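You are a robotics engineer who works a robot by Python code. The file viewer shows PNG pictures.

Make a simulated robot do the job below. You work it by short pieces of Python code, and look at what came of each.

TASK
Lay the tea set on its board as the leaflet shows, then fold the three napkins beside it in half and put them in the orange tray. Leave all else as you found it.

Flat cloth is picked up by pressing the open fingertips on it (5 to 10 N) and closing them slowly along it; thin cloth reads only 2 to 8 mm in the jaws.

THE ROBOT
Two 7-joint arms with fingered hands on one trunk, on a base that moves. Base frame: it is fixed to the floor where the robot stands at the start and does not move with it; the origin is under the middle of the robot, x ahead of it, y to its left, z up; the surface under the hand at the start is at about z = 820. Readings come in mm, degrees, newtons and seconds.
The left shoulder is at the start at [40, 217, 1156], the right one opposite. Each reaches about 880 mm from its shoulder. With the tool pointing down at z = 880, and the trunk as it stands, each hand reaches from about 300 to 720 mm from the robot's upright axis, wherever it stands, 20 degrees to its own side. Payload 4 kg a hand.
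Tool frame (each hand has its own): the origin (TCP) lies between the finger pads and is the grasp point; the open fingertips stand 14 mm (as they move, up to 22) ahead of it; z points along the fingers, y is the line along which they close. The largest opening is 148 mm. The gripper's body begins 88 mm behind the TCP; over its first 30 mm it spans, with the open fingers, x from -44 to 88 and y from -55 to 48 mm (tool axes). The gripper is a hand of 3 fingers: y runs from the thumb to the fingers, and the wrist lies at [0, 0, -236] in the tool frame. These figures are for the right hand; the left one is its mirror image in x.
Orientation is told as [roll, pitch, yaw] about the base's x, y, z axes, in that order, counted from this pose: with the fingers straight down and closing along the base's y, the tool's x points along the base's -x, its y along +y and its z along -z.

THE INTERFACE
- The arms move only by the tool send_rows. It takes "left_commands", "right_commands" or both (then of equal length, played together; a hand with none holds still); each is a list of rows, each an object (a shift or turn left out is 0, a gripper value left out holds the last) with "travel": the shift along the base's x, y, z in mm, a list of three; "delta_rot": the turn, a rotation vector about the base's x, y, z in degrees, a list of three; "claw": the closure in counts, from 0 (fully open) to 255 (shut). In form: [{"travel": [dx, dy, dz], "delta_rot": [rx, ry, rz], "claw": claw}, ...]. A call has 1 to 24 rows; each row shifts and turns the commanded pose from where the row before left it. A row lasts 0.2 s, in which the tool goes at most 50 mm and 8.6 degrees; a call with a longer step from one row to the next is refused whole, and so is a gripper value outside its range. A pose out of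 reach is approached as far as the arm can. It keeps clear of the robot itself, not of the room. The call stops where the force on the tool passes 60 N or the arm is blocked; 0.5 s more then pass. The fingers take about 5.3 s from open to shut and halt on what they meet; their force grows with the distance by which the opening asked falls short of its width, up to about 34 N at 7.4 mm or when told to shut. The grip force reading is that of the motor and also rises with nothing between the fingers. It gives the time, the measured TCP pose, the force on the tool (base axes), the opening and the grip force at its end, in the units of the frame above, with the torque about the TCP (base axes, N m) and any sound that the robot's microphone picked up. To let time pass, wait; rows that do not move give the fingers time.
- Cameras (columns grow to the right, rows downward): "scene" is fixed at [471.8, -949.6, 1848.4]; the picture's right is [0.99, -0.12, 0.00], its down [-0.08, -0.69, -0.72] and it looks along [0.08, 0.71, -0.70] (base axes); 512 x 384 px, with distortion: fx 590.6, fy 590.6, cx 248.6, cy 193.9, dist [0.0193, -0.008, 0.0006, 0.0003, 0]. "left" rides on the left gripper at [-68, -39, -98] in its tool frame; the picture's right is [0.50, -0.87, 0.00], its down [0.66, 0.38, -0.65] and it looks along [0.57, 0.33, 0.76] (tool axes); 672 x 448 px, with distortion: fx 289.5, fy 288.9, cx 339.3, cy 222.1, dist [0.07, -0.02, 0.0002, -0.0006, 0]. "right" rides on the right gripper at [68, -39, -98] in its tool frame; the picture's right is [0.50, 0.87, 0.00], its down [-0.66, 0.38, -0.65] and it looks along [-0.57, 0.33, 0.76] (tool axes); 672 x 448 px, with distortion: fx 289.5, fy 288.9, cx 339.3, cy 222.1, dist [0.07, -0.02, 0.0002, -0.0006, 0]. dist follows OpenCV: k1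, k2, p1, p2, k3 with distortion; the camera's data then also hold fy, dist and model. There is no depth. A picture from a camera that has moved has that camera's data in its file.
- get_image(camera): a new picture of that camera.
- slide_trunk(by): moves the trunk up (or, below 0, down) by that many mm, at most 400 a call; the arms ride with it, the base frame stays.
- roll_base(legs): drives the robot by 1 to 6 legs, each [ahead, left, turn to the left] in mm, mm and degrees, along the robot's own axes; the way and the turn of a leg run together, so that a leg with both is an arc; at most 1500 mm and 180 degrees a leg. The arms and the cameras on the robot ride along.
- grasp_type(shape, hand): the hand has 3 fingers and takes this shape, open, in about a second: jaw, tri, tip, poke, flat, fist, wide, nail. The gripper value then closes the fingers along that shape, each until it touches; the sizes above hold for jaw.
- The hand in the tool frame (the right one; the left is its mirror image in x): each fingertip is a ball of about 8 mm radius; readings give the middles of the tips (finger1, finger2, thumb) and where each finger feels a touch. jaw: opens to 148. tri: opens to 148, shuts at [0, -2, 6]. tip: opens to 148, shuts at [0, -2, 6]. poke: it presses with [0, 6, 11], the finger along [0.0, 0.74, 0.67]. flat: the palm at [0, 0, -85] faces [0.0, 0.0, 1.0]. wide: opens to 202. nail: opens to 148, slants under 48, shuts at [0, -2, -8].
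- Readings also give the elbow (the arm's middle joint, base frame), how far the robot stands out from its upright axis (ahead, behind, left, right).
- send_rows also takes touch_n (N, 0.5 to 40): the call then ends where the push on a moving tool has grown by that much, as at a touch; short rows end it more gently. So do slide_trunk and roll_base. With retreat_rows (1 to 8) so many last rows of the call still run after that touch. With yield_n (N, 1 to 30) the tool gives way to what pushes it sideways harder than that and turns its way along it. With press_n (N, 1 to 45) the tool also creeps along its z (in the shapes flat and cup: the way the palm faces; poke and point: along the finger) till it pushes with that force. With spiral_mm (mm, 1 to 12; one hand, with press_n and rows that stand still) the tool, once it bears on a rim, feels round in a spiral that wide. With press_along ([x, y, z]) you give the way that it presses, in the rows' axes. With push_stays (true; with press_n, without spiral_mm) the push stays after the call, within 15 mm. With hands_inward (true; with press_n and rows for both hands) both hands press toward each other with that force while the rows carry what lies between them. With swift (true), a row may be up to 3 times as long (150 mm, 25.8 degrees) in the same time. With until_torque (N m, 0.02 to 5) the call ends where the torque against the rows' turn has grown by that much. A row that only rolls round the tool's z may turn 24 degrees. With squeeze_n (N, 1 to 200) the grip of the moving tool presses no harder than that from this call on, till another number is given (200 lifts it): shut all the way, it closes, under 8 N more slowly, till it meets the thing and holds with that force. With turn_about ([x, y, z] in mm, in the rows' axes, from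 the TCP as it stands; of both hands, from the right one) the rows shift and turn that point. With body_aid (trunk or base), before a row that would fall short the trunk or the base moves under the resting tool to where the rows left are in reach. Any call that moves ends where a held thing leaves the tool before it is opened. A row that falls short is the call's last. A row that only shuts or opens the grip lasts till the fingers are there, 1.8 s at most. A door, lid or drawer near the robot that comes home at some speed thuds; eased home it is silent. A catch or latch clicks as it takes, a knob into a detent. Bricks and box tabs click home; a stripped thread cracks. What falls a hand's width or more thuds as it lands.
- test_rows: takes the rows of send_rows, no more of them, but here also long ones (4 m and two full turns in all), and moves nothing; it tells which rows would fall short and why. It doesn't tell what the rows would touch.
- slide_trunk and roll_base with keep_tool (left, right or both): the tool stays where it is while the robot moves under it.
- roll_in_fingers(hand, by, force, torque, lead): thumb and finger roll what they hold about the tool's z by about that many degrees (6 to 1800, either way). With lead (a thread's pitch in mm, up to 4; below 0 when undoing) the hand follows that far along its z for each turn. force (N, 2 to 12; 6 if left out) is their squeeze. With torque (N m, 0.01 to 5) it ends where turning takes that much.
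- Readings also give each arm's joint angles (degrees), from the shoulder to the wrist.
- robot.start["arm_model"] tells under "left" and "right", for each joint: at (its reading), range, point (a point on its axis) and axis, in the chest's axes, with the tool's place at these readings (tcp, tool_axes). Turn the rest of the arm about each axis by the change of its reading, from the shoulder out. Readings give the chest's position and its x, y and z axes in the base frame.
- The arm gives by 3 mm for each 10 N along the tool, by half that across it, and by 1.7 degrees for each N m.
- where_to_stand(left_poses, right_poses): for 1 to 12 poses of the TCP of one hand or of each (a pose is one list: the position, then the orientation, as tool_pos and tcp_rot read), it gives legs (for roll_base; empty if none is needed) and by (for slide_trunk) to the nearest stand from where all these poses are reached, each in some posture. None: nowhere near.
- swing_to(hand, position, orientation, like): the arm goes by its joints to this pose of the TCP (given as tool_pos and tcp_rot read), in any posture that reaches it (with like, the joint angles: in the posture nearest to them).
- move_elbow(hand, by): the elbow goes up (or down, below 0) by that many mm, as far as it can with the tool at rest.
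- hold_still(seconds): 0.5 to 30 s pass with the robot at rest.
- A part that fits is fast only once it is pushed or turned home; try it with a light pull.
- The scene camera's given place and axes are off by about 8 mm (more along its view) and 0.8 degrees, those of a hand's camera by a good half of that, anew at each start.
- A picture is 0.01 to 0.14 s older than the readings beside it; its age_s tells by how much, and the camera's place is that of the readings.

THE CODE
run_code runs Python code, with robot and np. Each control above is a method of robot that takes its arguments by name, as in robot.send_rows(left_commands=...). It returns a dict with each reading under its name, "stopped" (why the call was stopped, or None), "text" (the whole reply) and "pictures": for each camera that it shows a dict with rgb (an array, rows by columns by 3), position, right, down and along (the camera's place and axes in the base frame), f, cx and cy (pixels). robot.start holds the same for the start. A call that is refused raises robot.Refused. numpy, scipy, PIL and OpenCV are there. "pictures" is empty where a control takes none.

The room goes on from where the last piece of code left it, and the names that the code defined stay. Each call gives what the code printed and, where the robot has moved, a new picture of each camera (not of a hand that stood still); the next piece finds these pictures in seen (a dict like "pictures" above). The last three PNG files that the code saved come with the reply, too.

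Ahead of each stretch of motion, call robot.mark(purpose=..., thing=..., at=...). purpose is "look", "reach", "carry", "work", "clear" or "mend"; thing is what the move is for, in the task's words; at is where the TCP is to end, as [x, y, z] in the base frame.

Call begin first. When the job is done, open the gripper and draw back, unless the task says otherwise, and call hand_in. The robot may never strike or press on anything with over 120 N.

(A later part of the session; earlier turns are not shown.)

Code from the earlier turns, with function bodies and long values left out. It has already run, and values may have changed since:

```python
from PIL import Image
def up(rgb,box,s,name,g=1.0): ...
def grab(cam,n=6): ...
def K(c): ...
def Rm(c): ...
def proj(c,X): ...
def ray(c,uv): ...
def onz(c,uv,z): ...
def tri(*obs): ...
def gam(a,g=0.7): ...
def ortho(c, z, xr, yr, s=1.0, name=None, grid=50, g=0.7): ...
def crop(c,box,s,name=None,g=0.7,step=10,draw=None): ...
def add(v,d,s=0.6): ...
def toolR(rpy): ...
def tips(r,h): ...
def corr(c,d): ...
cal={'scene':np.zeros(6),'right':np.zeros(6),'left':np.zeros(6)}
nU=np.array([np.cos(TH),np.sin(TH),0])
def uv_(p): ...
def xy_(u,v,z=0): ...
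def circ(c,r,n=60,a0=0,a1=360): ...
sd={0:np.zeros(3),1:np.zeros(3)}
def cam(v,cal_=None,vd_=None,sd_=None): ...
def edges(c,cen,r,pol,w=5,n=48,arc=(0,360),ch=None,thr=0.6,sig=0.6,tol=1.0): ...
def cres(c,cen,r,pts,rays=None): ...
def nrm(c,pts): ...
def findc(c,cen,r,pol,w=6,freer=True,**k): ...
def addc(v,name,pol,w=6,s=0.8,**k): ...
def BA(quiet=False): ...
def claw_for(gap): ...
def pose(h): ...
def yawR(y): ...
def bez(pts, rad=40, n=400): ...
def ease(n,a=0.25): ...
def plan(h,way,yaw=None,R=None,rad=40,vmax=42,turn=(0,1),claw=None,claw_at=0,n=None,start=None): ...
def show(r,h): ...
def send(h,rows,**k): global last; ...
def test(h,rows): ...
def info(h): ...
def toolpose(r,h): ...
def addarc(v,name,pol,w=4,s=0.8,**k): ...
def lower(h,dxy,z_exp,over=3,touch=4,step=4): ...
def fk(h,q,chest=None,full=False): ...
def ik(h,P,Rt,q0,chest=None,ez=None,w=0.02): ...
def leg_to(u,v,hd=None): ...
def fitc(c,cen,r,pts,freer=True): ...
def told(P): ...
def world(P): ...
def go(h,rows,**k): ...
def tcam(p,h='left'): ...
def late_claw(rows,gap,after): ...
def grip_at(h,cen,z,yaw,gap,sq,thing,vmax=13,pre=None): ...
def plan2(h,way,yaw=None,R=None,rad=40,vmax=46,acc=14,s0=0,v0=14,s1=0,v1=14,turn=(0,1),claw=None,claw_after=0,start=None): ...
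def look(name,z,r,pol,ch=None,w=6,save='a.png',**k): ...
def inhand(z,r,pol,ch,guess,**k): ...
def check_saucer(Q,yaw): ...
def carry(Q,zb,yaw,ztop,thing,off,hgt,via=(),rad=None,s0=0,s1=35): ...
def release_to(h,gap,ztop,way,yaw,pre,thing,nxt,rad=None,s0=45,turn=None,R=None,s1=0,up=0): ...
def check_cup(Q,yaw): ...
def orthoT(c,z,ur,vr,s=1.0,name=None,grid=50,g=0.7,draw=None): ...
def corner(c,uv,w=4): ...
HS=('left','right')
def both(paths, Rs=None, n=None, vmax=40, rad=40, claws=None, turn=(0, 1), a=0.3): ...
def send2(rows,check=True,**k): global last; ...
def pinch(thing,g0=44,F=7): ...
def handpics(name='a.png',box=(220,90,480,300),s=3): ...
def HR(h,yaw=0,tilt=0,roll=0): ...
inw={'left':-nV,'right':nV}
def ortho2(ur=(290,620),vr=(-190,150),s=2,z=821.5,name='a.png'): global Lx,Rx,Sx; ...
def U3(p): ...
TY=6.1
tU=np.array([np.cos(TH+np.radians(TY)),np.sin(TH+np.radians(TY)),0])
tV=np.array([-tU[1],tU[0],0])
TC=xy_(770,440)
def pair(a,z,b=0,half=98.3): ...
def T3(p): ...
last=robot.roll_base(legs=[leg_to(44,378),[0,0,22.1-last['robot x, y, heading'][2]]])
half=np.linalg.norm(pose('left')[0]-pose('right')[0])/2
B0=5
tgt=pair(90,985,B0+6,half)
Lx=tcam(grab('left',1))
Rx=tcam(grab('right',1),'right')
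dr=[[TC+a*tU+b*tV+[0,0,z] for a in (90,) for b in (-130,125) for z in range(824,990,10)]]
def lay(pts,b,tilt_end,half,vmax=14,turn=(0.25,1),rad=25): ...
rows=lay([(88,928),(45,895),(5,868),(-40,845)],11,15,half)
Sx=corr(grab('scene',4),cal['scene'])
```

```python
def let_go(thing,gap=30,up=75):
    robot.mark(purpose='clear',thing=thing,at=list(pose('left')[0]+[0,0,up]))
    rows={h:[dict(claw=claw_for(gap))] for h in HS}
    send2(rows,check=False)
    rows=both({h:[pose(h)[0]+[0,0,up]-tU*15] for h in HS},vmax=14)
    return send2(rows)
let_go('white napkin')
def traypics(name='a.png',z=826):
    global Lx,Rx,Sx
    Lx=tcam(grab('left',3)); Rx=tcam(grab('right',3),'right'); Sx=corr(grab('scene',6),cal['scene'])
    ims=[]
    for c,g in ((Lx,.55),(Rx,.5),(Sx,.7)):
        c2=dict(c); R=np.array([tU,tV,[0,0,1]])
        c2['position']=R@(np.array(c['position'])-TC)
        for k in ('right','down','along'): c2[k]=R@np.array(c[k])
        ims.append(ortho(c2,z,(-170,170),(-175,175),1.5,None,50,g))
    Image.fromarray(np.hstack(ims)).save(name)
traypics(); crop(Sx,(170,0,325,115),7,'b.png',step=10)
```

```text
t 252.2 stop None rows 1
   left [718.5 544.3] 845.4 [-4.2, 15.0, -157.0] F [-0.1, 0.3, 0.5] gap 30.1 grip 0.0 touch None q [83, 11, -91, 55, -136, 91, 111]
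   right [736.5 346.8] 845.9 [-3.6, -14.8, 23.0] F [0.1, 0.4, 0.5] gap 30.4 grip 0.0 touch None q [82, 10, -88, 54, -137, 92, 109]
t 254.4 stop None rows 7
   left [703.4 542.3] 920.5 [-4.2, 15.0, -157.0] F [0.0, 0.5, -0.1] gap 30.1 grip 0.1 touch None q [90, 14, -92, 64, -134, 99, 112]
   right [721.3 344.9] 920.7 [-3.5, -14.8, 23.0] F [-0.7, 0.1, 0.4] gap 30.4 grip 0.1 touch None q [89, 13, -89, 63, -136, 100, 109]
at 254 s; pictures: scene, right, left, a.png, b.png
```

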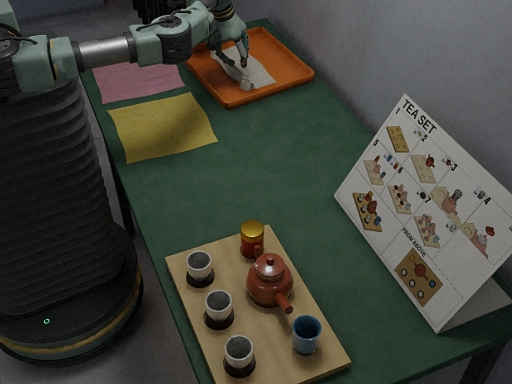

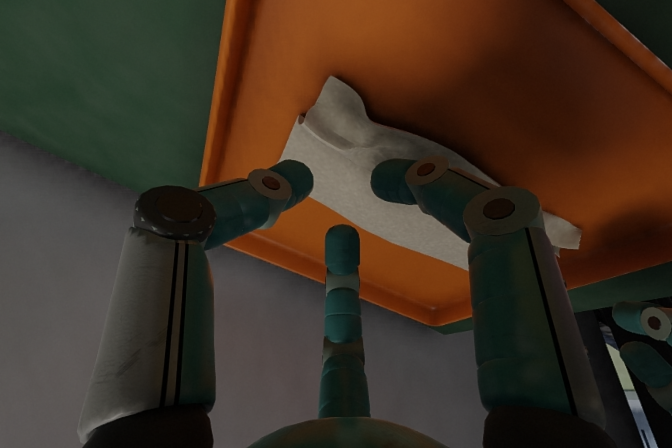

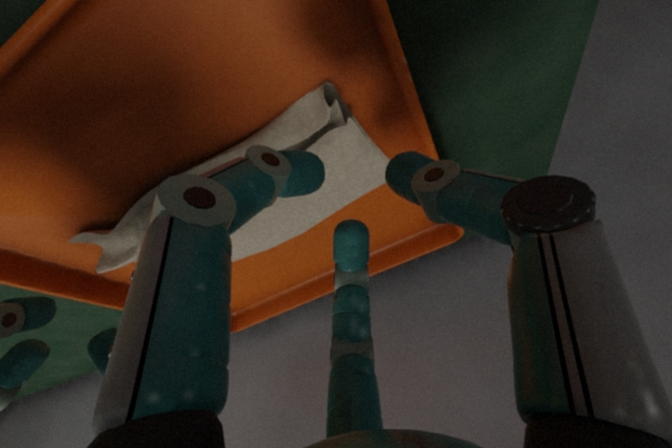

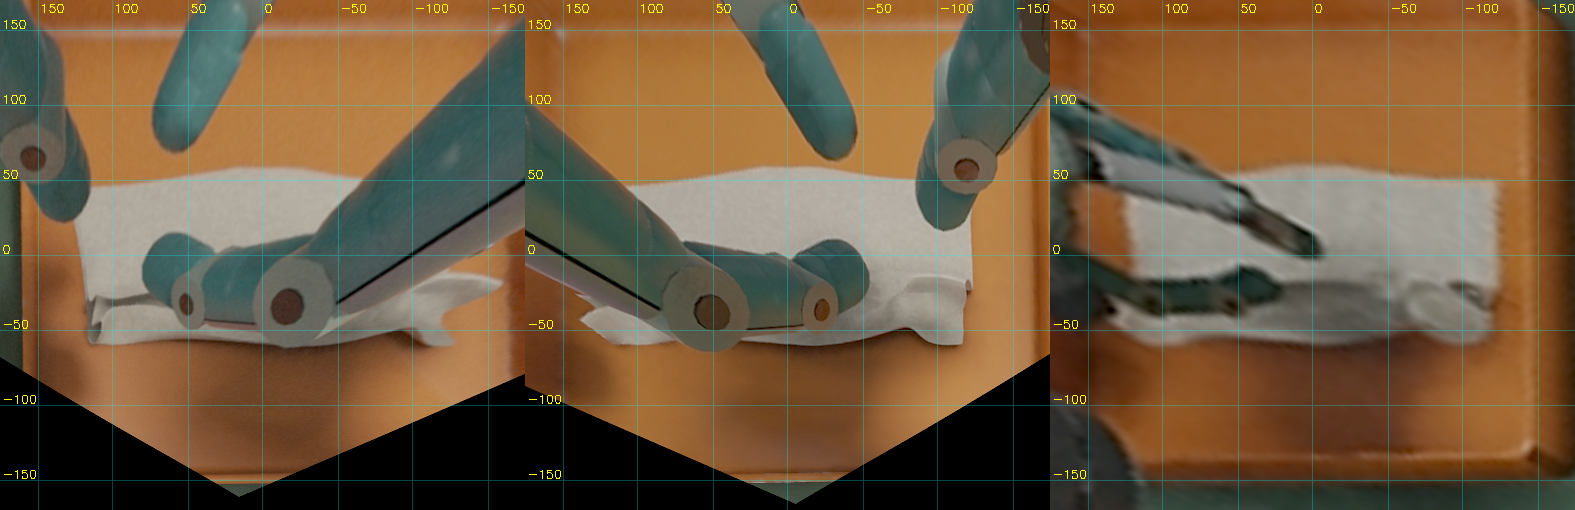

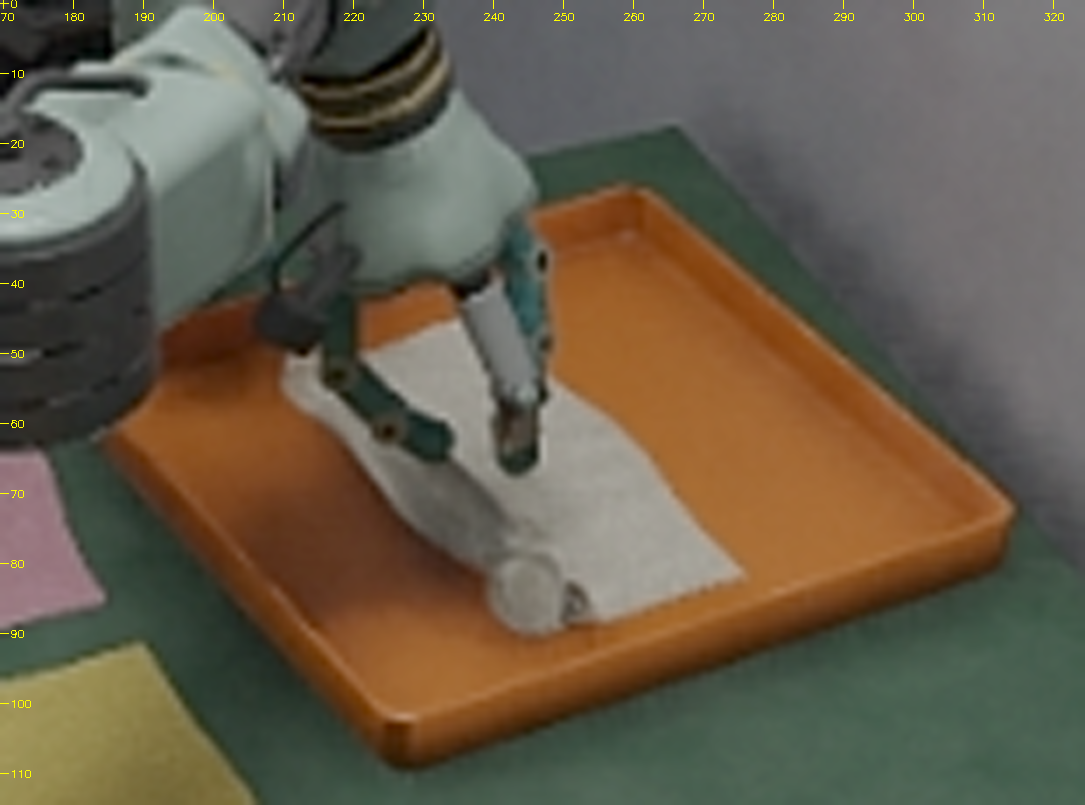

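```python
Lx=tcam(grab('left',12)); Rx=tcam(grab('right',12),'right')
a=crop(Lx,(270,60,410,200),5.5,step=10,g=0.5); b=crop(Rx,(260,60,400,200),5.5,step=10,g=0.45)
Image.fromarray(np.hstack([a,b])).save('a.png')
a=crop(Lx,(50,190,190,300),5.5,step=10,g=0.5); b=crop(Rx,(470,180,610,290),5.5,step=10,g=0.45)
Image.fromarray(np.hstack([a,b])).save('b.png')
a=crop(Lx,(220,170,360,280),5.5,step=10,g=0.5); b=crop(Rx,(340,170,480,280),5.5,step=10,g=0.45)
Image.fromarray(np.hstack([a,b])).save('c.png')
```

```text
at 254 s; pictures: a.png, b.png, c.png
```

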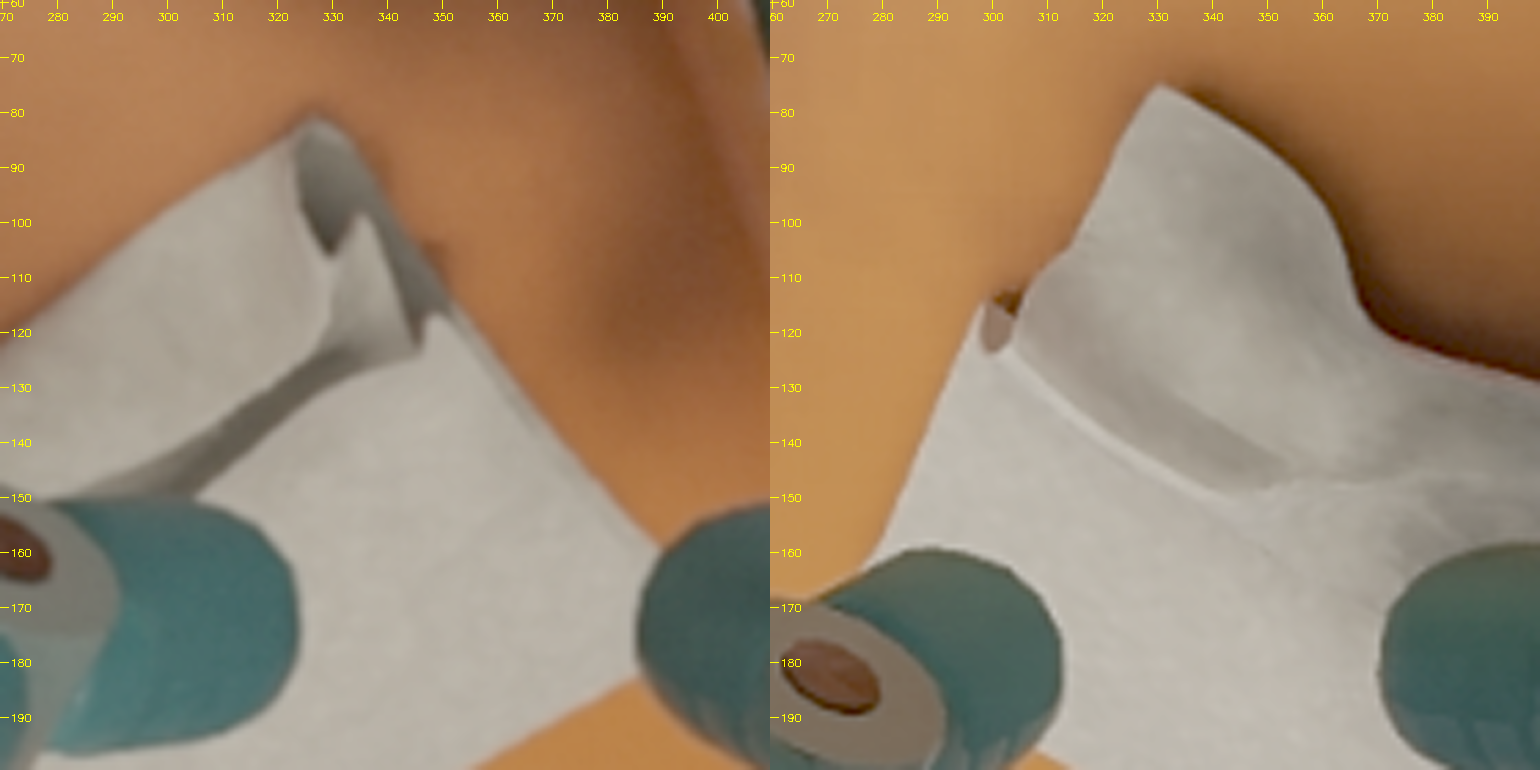

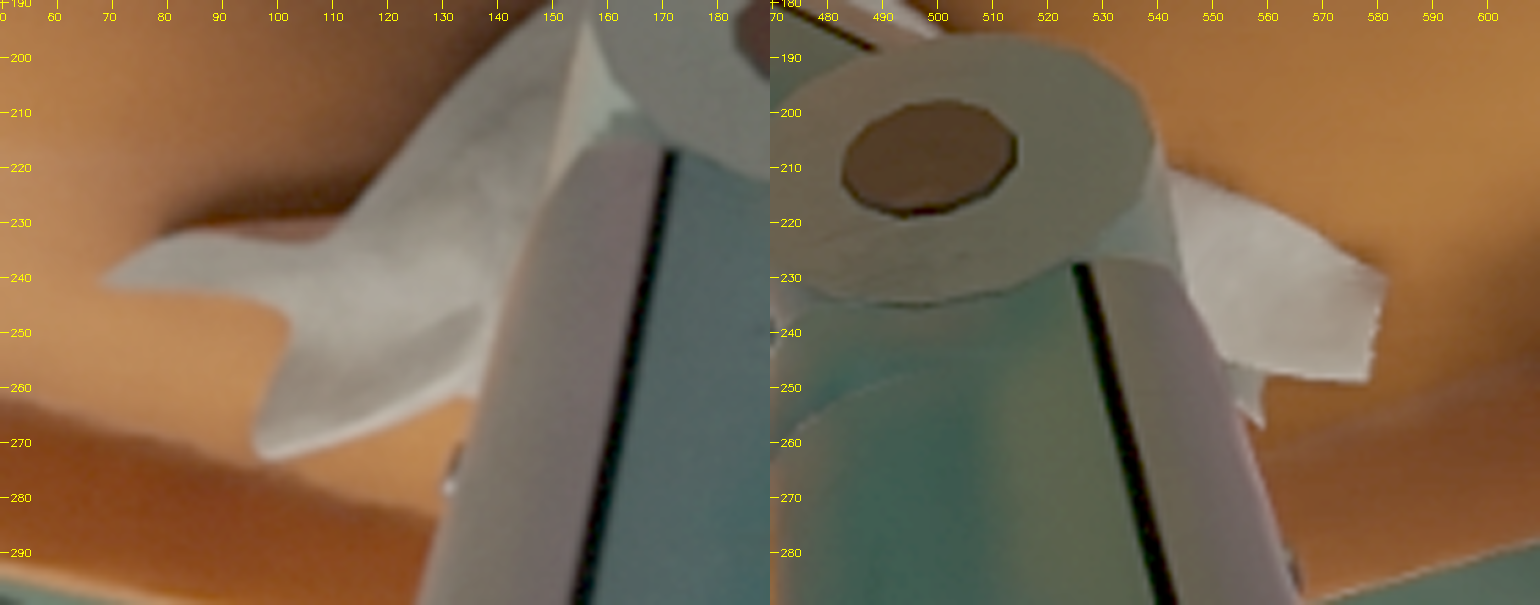

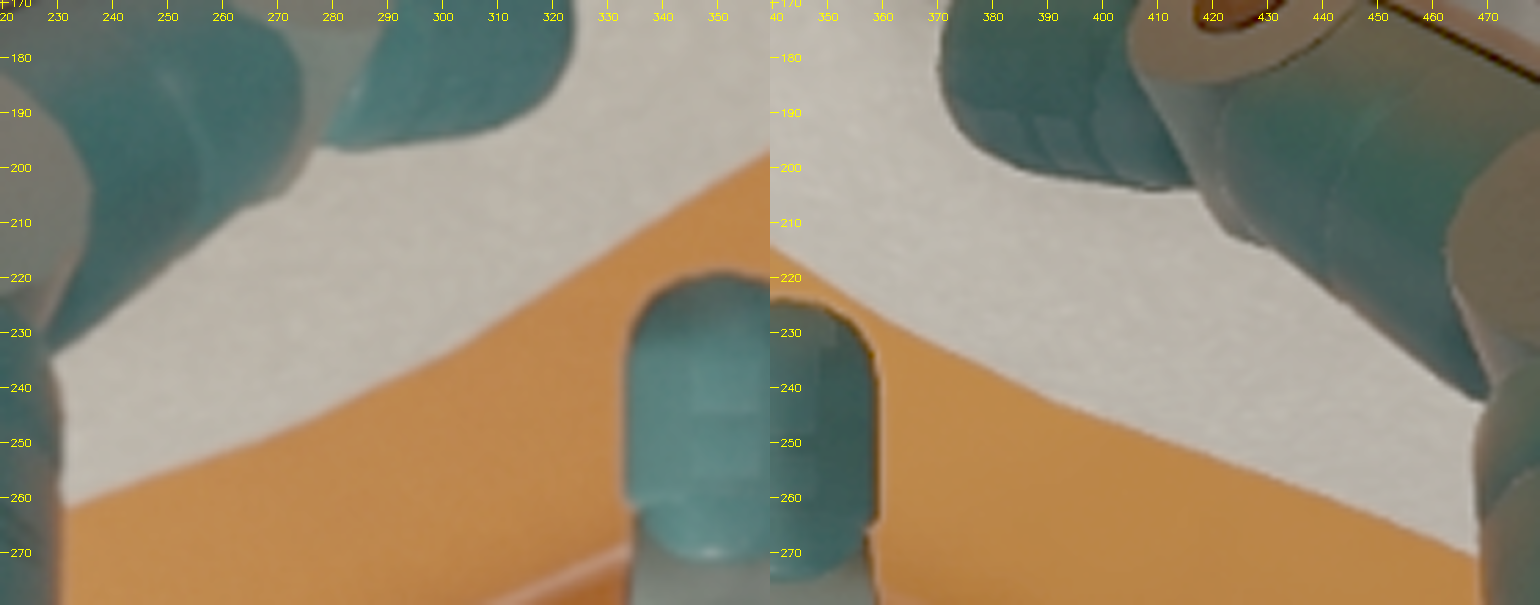

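```python
def tipT(h):
    return [T3(t).tolist() for t in tips(last,h)]
print(tipT('left'),tipT('right'),T3(last['left_tool_pos']),T3(last['right_tool_pos']))
def near_off(h):
    t=tips(last,h); i=np.argmin(t[:2]@tU); return t[i]-pose(h)[0]
st0={'left':TC-42*tU+88*tV+[0,0,841],'right':TC-38*tU-88*tV+[0,0,841]}
paths={h:[st0[h]-near_off(h)+[0,0,30]+3*tU,st0[h]-near_off(h)] for h in HS}
robot.mark(purpose='work',thing='white napkin',at=list(paths['left'][-1]-37*tU))
if send2(both(paths,vmax=13,rad=15)):
    print(tipT('left'),tipT('right'))
    handpics(box=(180,60,520,320),s=2.3)
```

```text
[[-72.8, 97.6, 908.5], [-34.3, 97.1, 918.5], [-54.2, 133.2, 916.5]] [[-75.9, -77.6, 909.2], [-38.5, -77.9, 919.7], [-56.7, -113.4, 916.6]] [-55.4 108.8 920.5] [-58.5 -89.4 920.7]
t 256.7 stop None rows 9
   left [735.5 535.9] 853.3 [-4.2, 15.0, -157.0] F [0.0, -0.1, 0.5] gap 29.8 grip 0.2 touch None q [83, 7, -91, 46, -134, 90, 107]
   right [761.  338.6] 852.8 [-3.8, -15.0, 23.1] F [0.0, 0.4, 0.2] gap 30.4 grip 0.0 touch None q [83, 7, -88, 43, -135, 90, 102]
[[-41.5, 87.8, 841.3], [-3.0, 87.3, 851.3], [-23.0, 123.4, 849.3]] [[-37.1, -88.0, 841.2], [0.4, -88.4, 851.8], [-17.8, -123.9, 848.8]]
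at 257 s; pictures: scene, right, left, a.png
```

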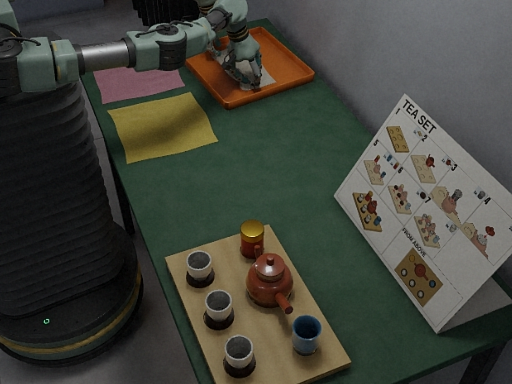

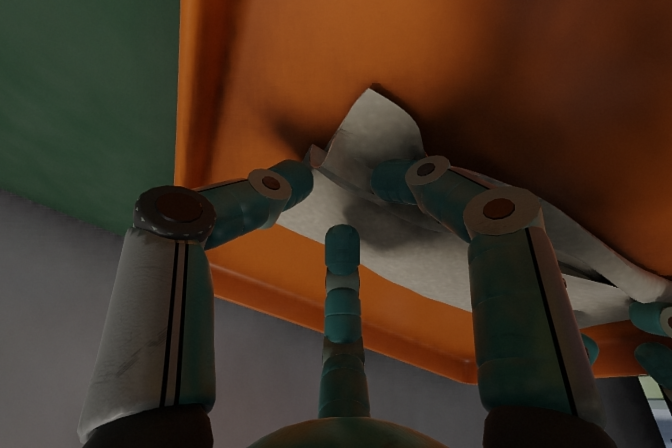

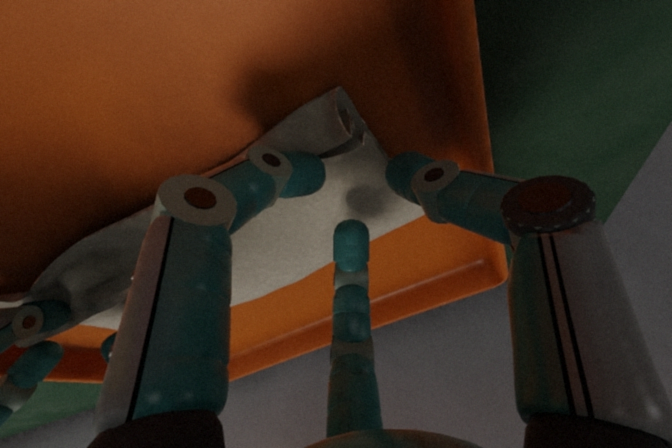

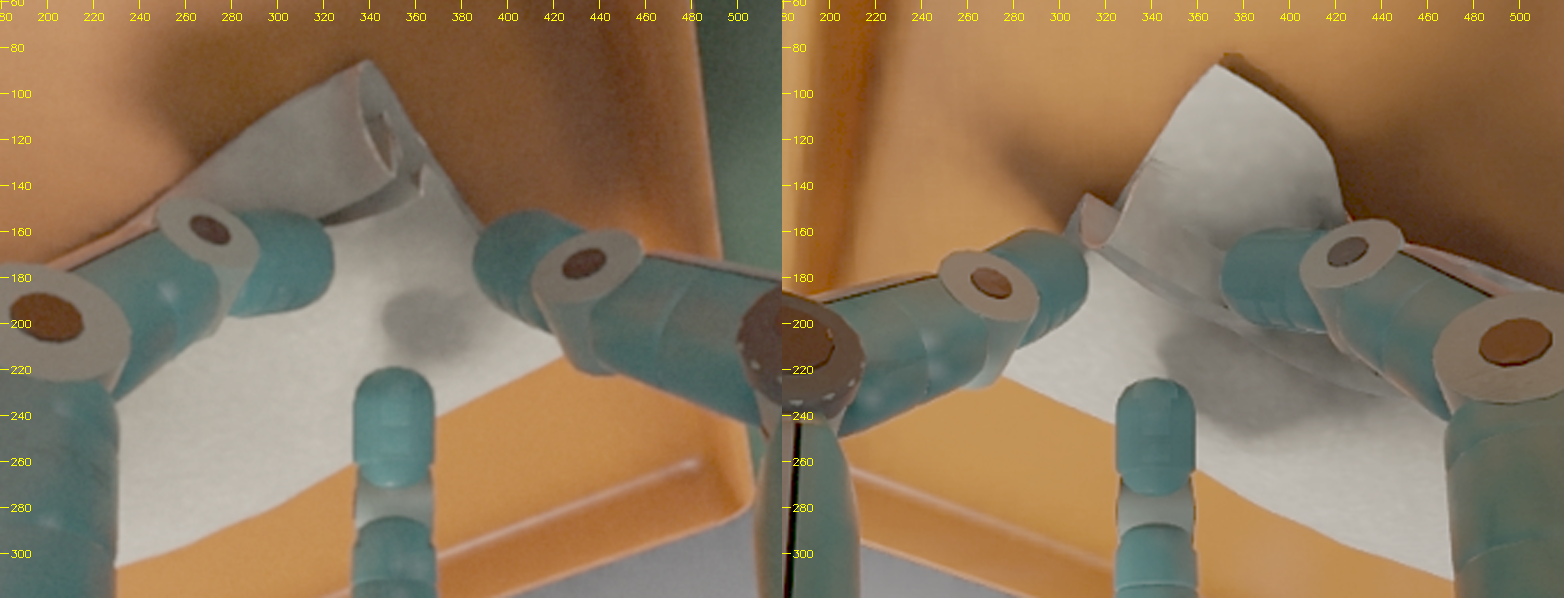

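```python
e=np.diff(ease(10))
L_={'left':37,'right':41}
rows={h:[dict(travel=[0,0,-2]),dict(travel=[0,0,-1.5]),dict(travel=[0,0,0])]+[dict(travel=(-tU*L_[h]*x).tolist()) for x in e] for h in HS}
send2(rows,check=False,press_n=2.5,press_along=[0,0,-1]); print(tipT('left'),tipT('right'))
handpics('b.png',box=(180,60,520,320),s=2.3)
traypics()
```

```text
t 260.0 stop None rows 13
   left [698.7 532.1] 845.7 [-4.2, 15.0, -157.0] F [0.7, 0.5, 3.5] gap 30.4 grip 0.0 touch None q [83, 13, -92, 63, -137, 92, 116]
   right [719.  333.4] 845.2 [-3.7, -15.0, 23.0] F [0.9, 0.7, 3.7] gap 31.0 grip 0.1 touch None q [82, 14, -90, 63, -138, 93, 113]
[[-77.6, 87.7, 833.7], [-40.1, 87.4, 843.7], [-60.0, 123.5, 841.7]] [[-78.9, -90.1, 834.9], [-41.9, -89.1, 844.2], [-60.2, -124.6, 841.2]]
at 260 s; pictures: scene, right, left, b.png, a.png
```

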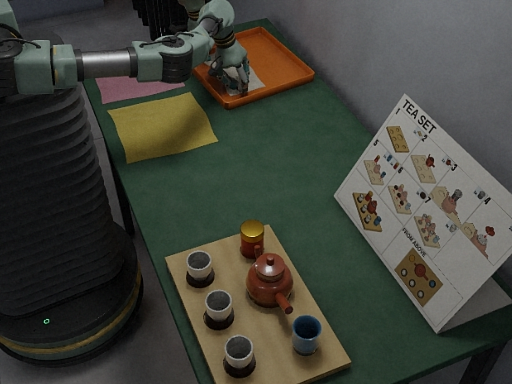

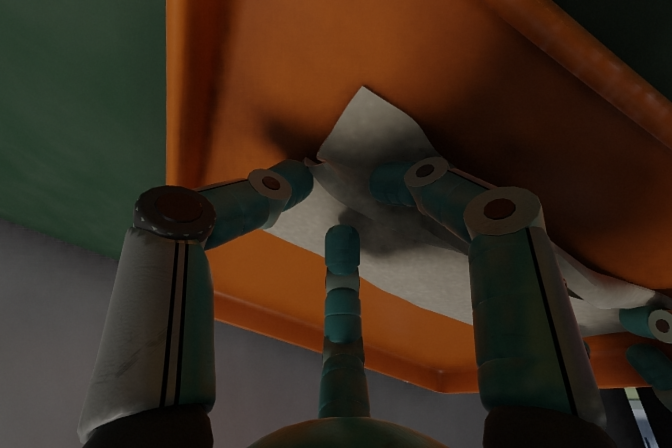

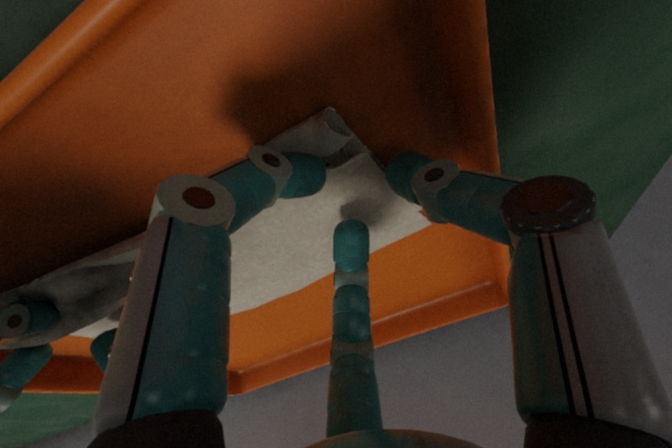

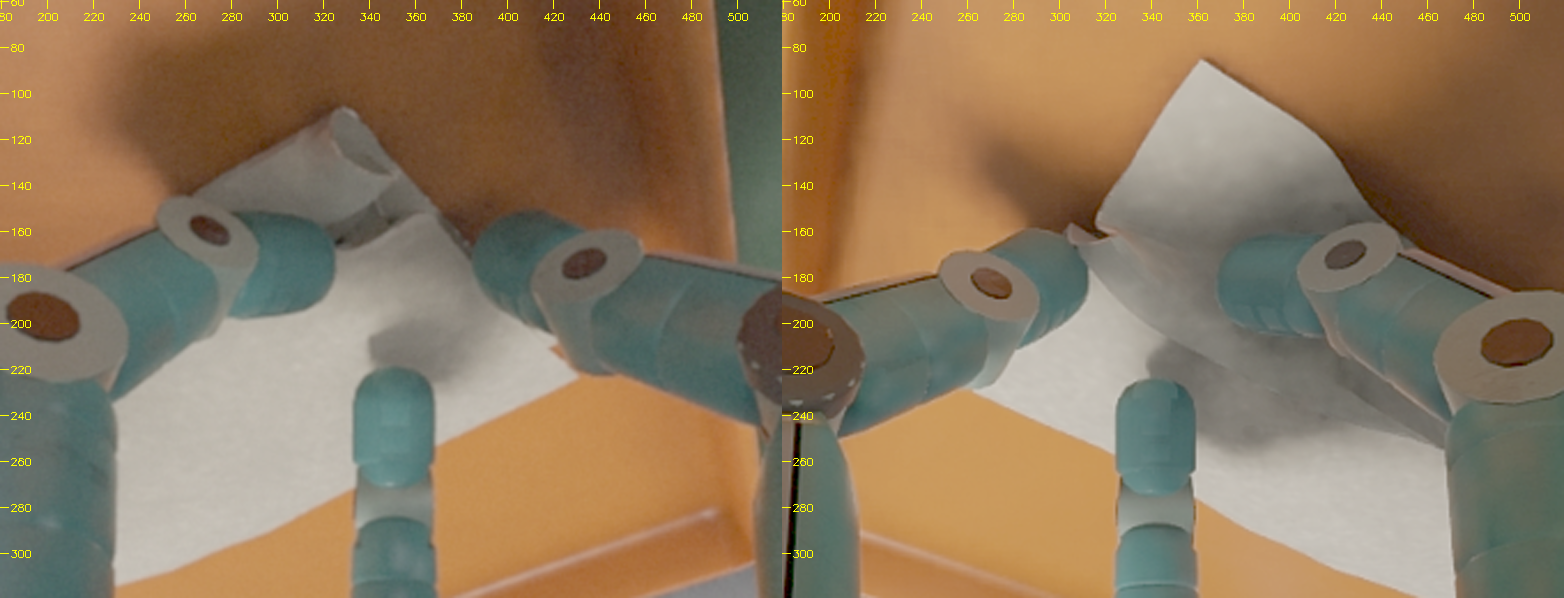

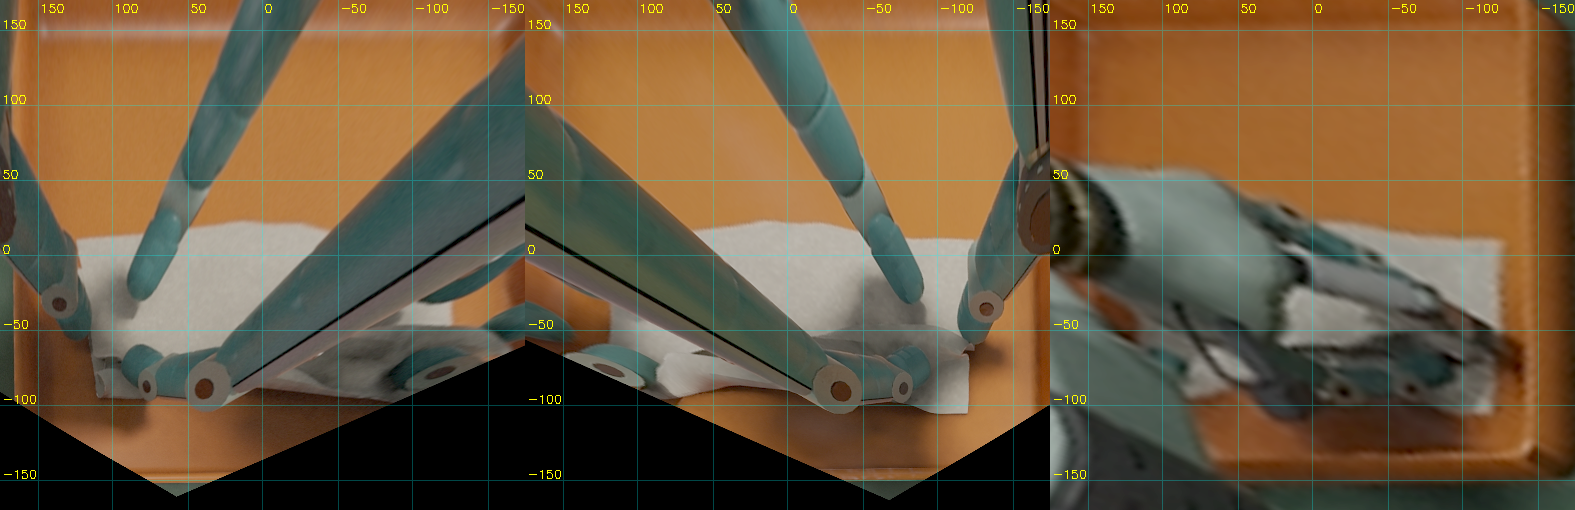

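```python
tgt={'left':TC-59*tU+87*tV+[0,0,858],'right':TC-59*tU-87*tV+[0,0,858]}
paths={h:[pose(h)[0]+[0,0,16],tgt[h]] for h in HS}
rows=both(paths,{h:HR(h,TY,0,3) for h in HS},vmax=8,rad=8,turn=(0.3,1))
print(robot.test_rows(left_commands=rows['left'],right_commands=rows['right'])['text'])
for h in HS:
    for dz in (0,-60):
        cp,ca=np.array(last['chest position']),np.array(last['chest axes']).T
        q,e,ea,el=ik(h,tgt[h]-[0,0,18],HR(h,TY,0,3).as_matrix()@np.diag([-1,1,-1.]),np.array(last[h+'_joint angles']),chest=(cp+[0,0,dz],ca),ez=1110+dz); print(h,dz,q.round(),round(e,1),round(ea,1))
```

```text
every row is in reach
left fingertips at the last pose, as now bent (base frame): [[506.0, 685.0, 849.0], [542.0, 700.0, 850.0], [509.0, 726.0, 851.0]]
right fingertips at the last pose, as now bent (base frame): [[565.0, 547.0, 851.0], [600.0, 563.0, 850.0], [596.0, 522.0, 852.0]]
left 0 [  82.   -8.  -88.   11. -129.  101.   79.] 1.6 0.4
left -60 [  85.   -5.  -67.   20. -155.  115.   76.] 0.2 0.1
right 0 [  82.   -7.  -87.   11. -130.  101.   77.] 2.1 0.5
right -60 [  85.   -5.  -69.   17. -153.  114.   73.] 0.3 0.1
at 260 s; pictures: scene
```

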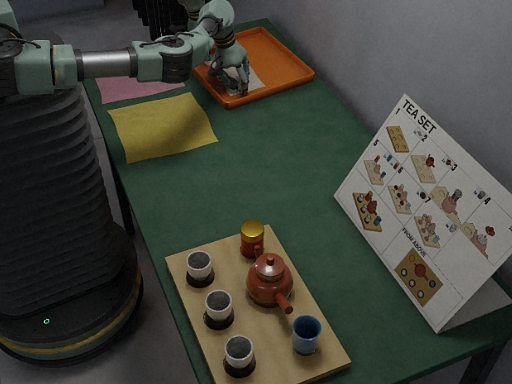

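```python
robot.mark(purpose='clear',thing='white napkin',at=list(pose('left')[0]+[0,0,85]-tU*35))
rows=both({h:[pose(h)[0]+[0,0,45],pose(h)[0]+[0,0,85]-tU*35] for h in HS},vmax=18,rad=20)
send2(rows)
traypics()
a=crop(Lx,(260,70,400,210),5.5,step=10,g=0.5); b=crop(Rx,(260,70,400,210),5.5,step=10,g=0.45)
Image.fromarray(np.hstack([a,b])).save('b.png'); crop(Sx,(170,10,325,115),7,'c.png',step=10)
```

```text
t 262.1 stop None rows 7
   left [664.1 528.3] 929.0 [-4.2, 15.0, -157.0] F [0.1, 0.4, -0.6] gap 30.1 grip 0.0 touch None q [92, 18, -92, 77, -135, 102, 120]
   right [684.6 330. ] 928.7 [-3.7, -15.0, 23.0] F [-0.3, 0.3, -0.2] gap 31.3 grip 0.2 touch None q [90, 20, -90, 78, -137, 103, 116]
at 262 s; pictures: scene, right, left, a.png, b.png, c.png
```

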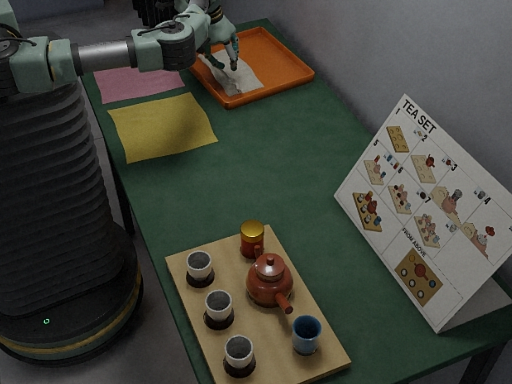

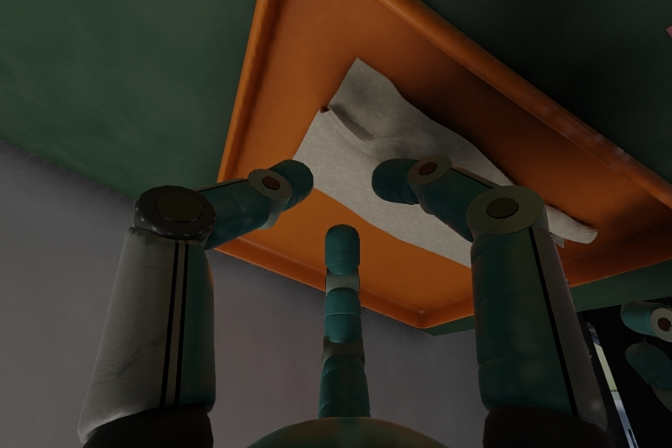

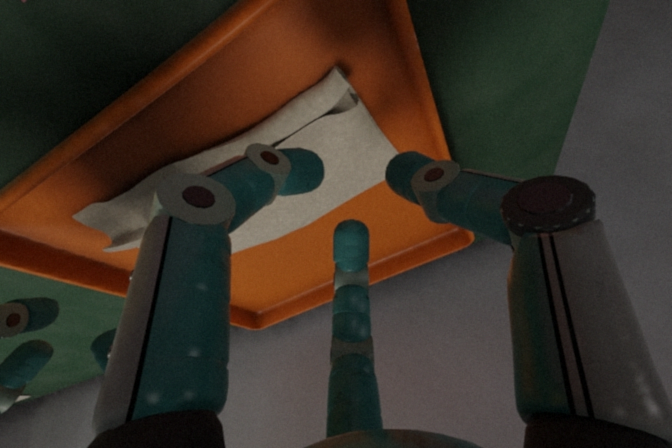

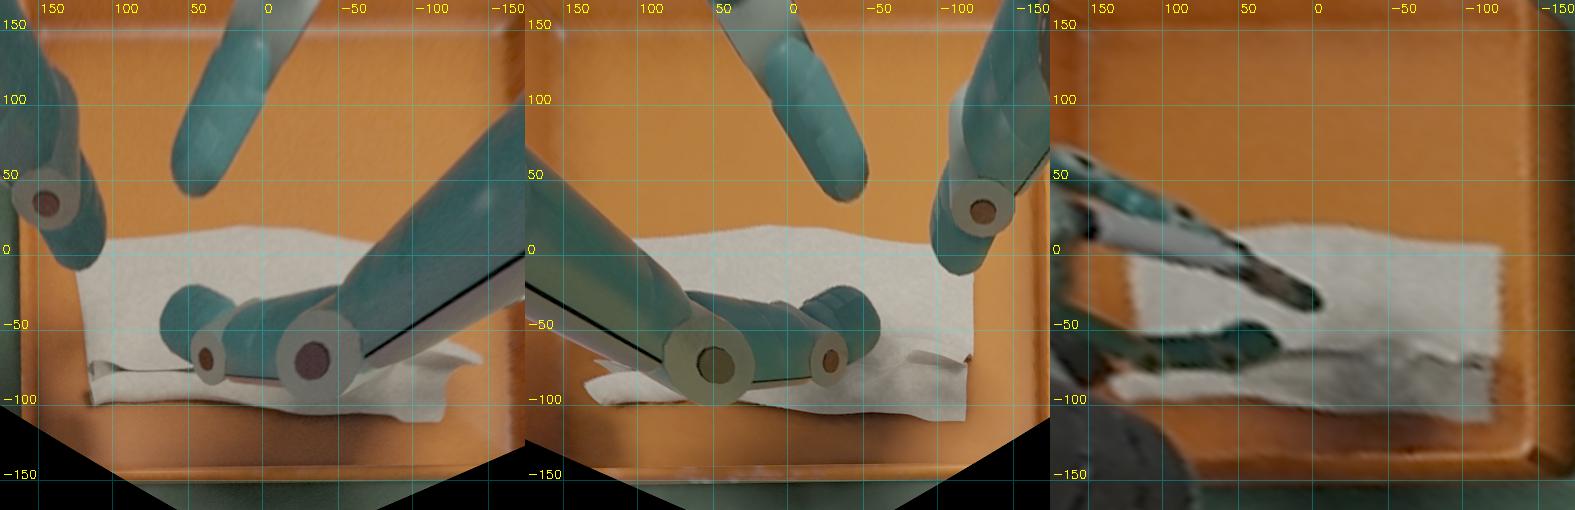

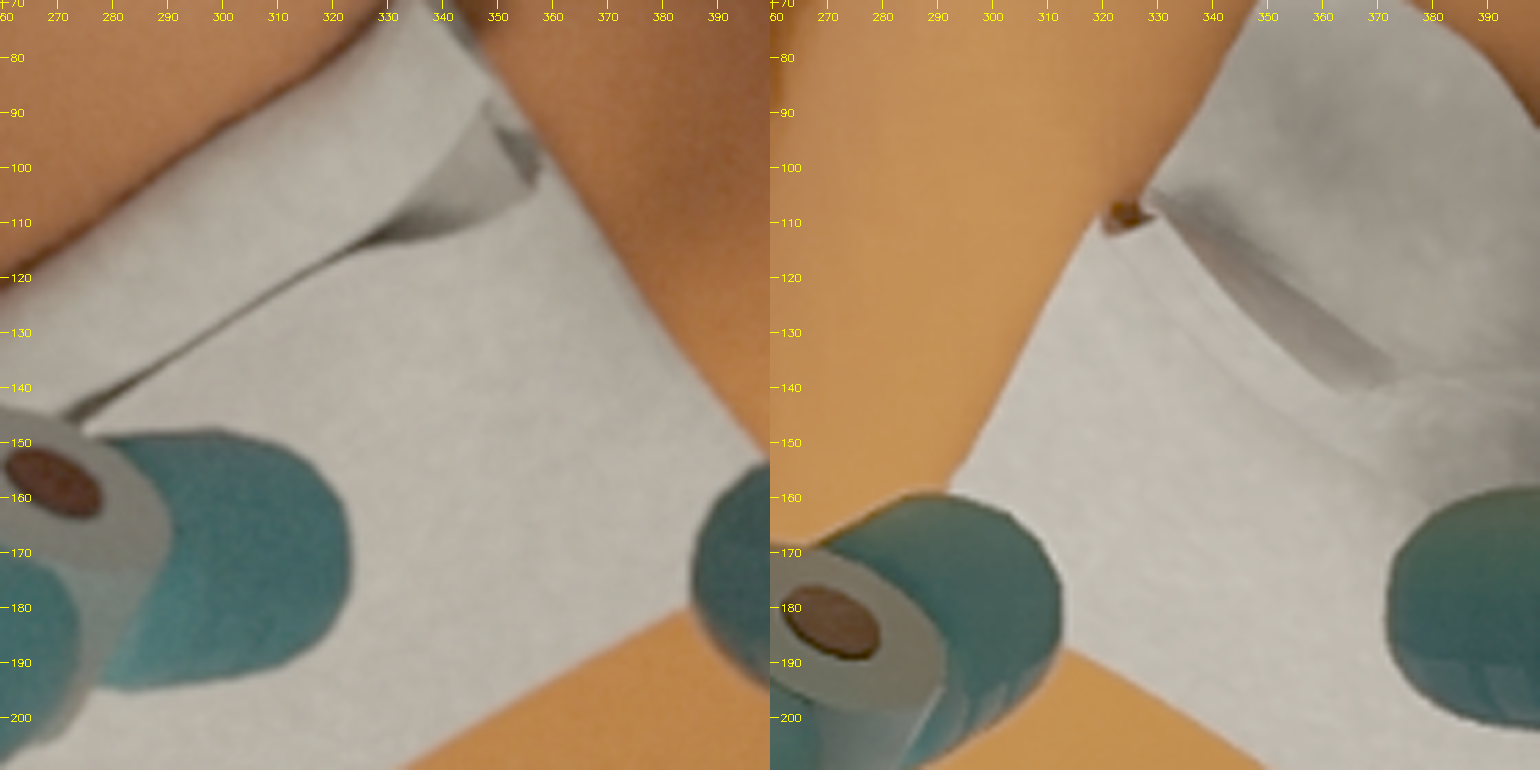

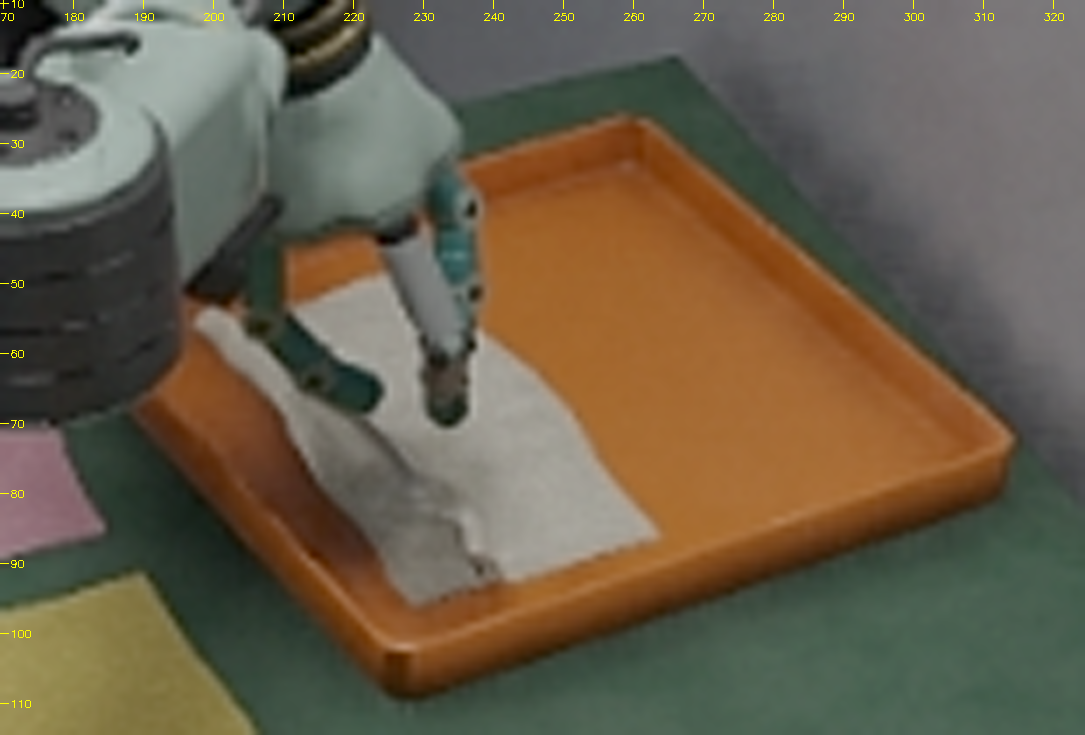

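```python
pin={'left':xy_(455,372.5,843),'right':xy_(451,149.5,843)}
rows=both({h:[pin[h]+[0,0,80]+nU*25,pin[h]] for h in HS},{h:HR(h,-1,0,4) for h in HS},vmax=30,rad=70,claws=claw_for(54),turn=(0,0.85))
robot.mark(purpose='reach',thing='yellow napkin',at=list(pin['left']))
send2(rows)
ortho2(ur=(290,620),vr=(90,430),s=1.6)
```

```text
t 266.5 stop None rows 15
   left [454.5 372.7] 843.1 [-3.7, 0.2, -164.2] F [-0.4, -0.1, 0.9] gap 52.7 grip 0.1 touch None q [81, 6, -94, 102, -136, 111, 144]
   right [450.8 151. ] 843.0 [-4.0, -0.2, 16.3] F [-1.0, -0.1, 0.4] gap 54.6 grip 0.1 touch None q [79, 55, -92, 127, -138, 108, 134]
at 267 s; pictures: scene, right, left, a.png
```

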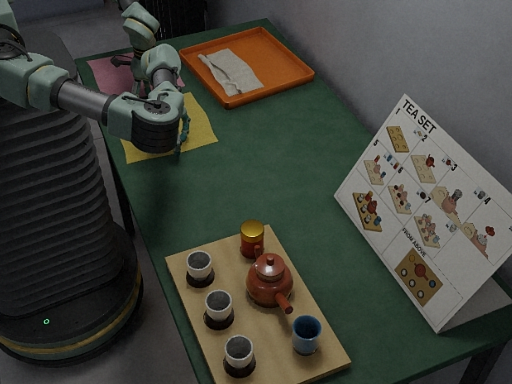

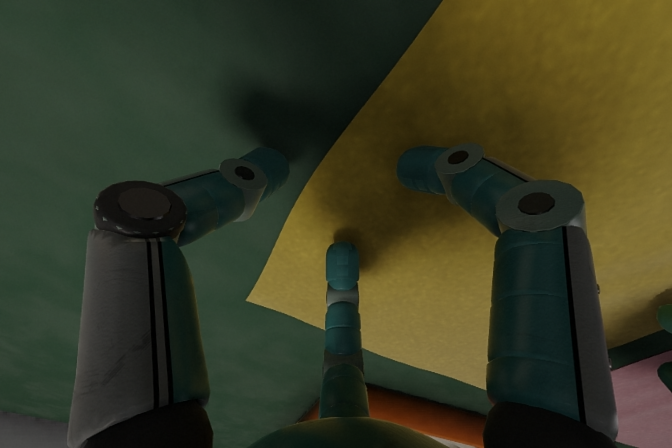

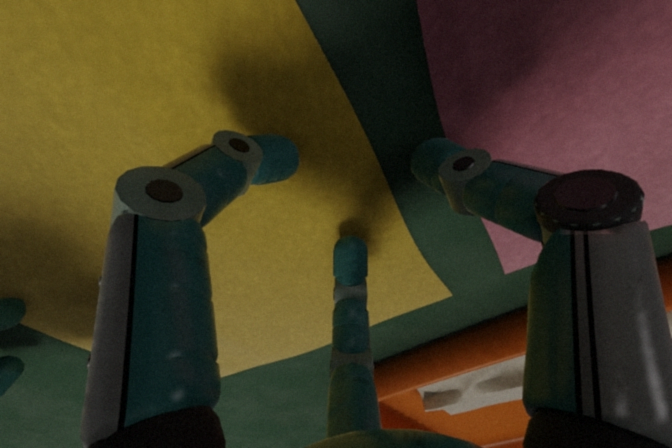

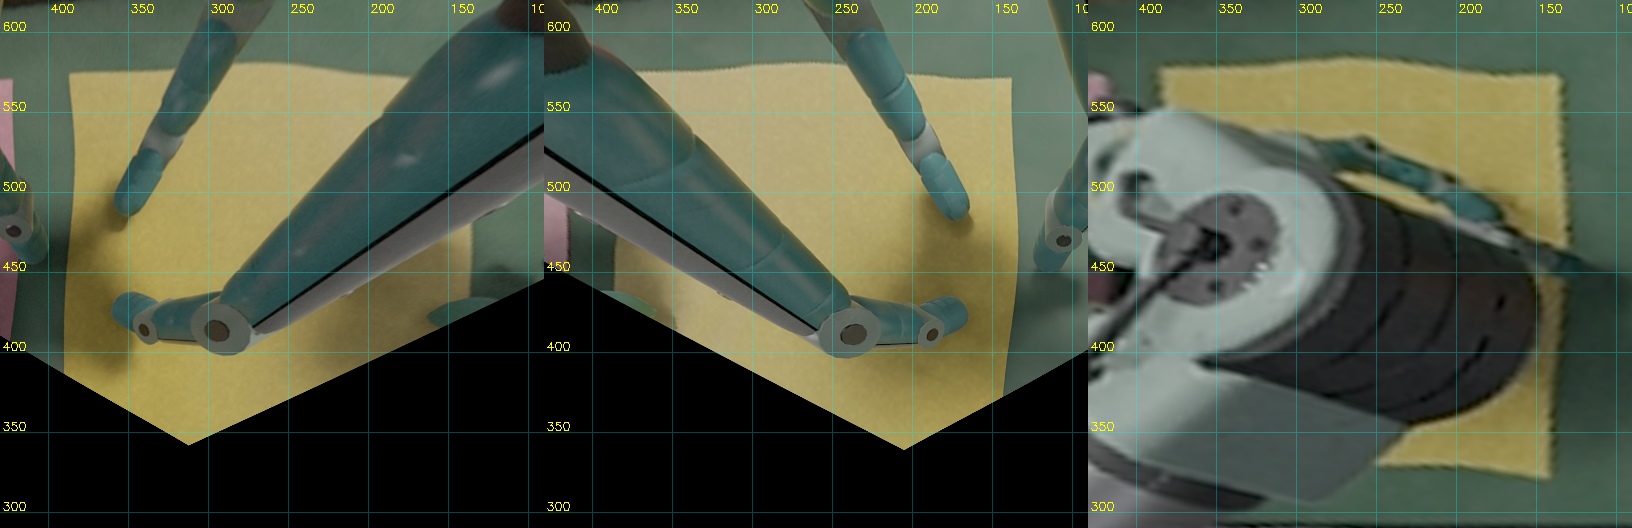

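```python
def pinch(thing,g0=54,F=6,sh=1.0,g1=12,shut=4):
    robot.mark(purpose='work',thing=thing,at=list(pose('left')[0]-[0,0,9]))
    rows={h:[dict(travel=[0,0,-2]),dict(travel=[0,0,-2])]+[dict(travel=[0,0,0]) for i in range(4)]+[dict(claw=claw_for(g),travel=(inw[h]*sh).tolist()) for g in np.arange(g0-4,g1-.1,-4)]+[dict(claw=255) for i in range(shut)] for h in HS}
    return send2(rows,check=False,press_n=F,squeeze_n=5)
pinch('yellow napkin'); info('left'); info('right')
handpics('b.png',box=(180,60,520,320),s=2.3)
ortho2(ur=(290,620),vr=(90,430),s=1.6)
```

```text
t 272.4 stop None rows 20
   left [455.7 361.6] 837.2 [-3.5, 0.3, -164.0] F [2.3, -1.5, 5.6] gap 0.0 grip 4.4 touch None q [80, 4, -94, 100, -136, 110, 144]
   right [450.6 160.6] 832.9 [-3.9, 0.0, 16.4] F [-0.9, -0.4, 4.7] gap 12.7 grip 4.5 touch None q [77, 53, -92, 126, -139, 108, 135]
joints [80.4, 4.2, -93.8, 99.6, -136.5, 110.5, 144.0] elbow [222.0, 723.0, 1093.9] tips [[-8.2, 6.2, 5.6], [6.8, 3.6, 8.5], [-0.1, -4.5, 6.1]] chest [-64.2, 374.1, 1155.6]
joints [77.2, 53.3, -91.6, 126.0, -138.6, 107.9, 134.8] elbow [372.0, 24.0, 1102.0] tips [[9.1, 4.8, 3.4], [-6.7, 3.2, 2.8], [-0.4, -9.9, 5.2]] chest [-64.2, 374.1, 1155.6]
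at 272 s; pictures: scene, right, left, b.png, a.png
```

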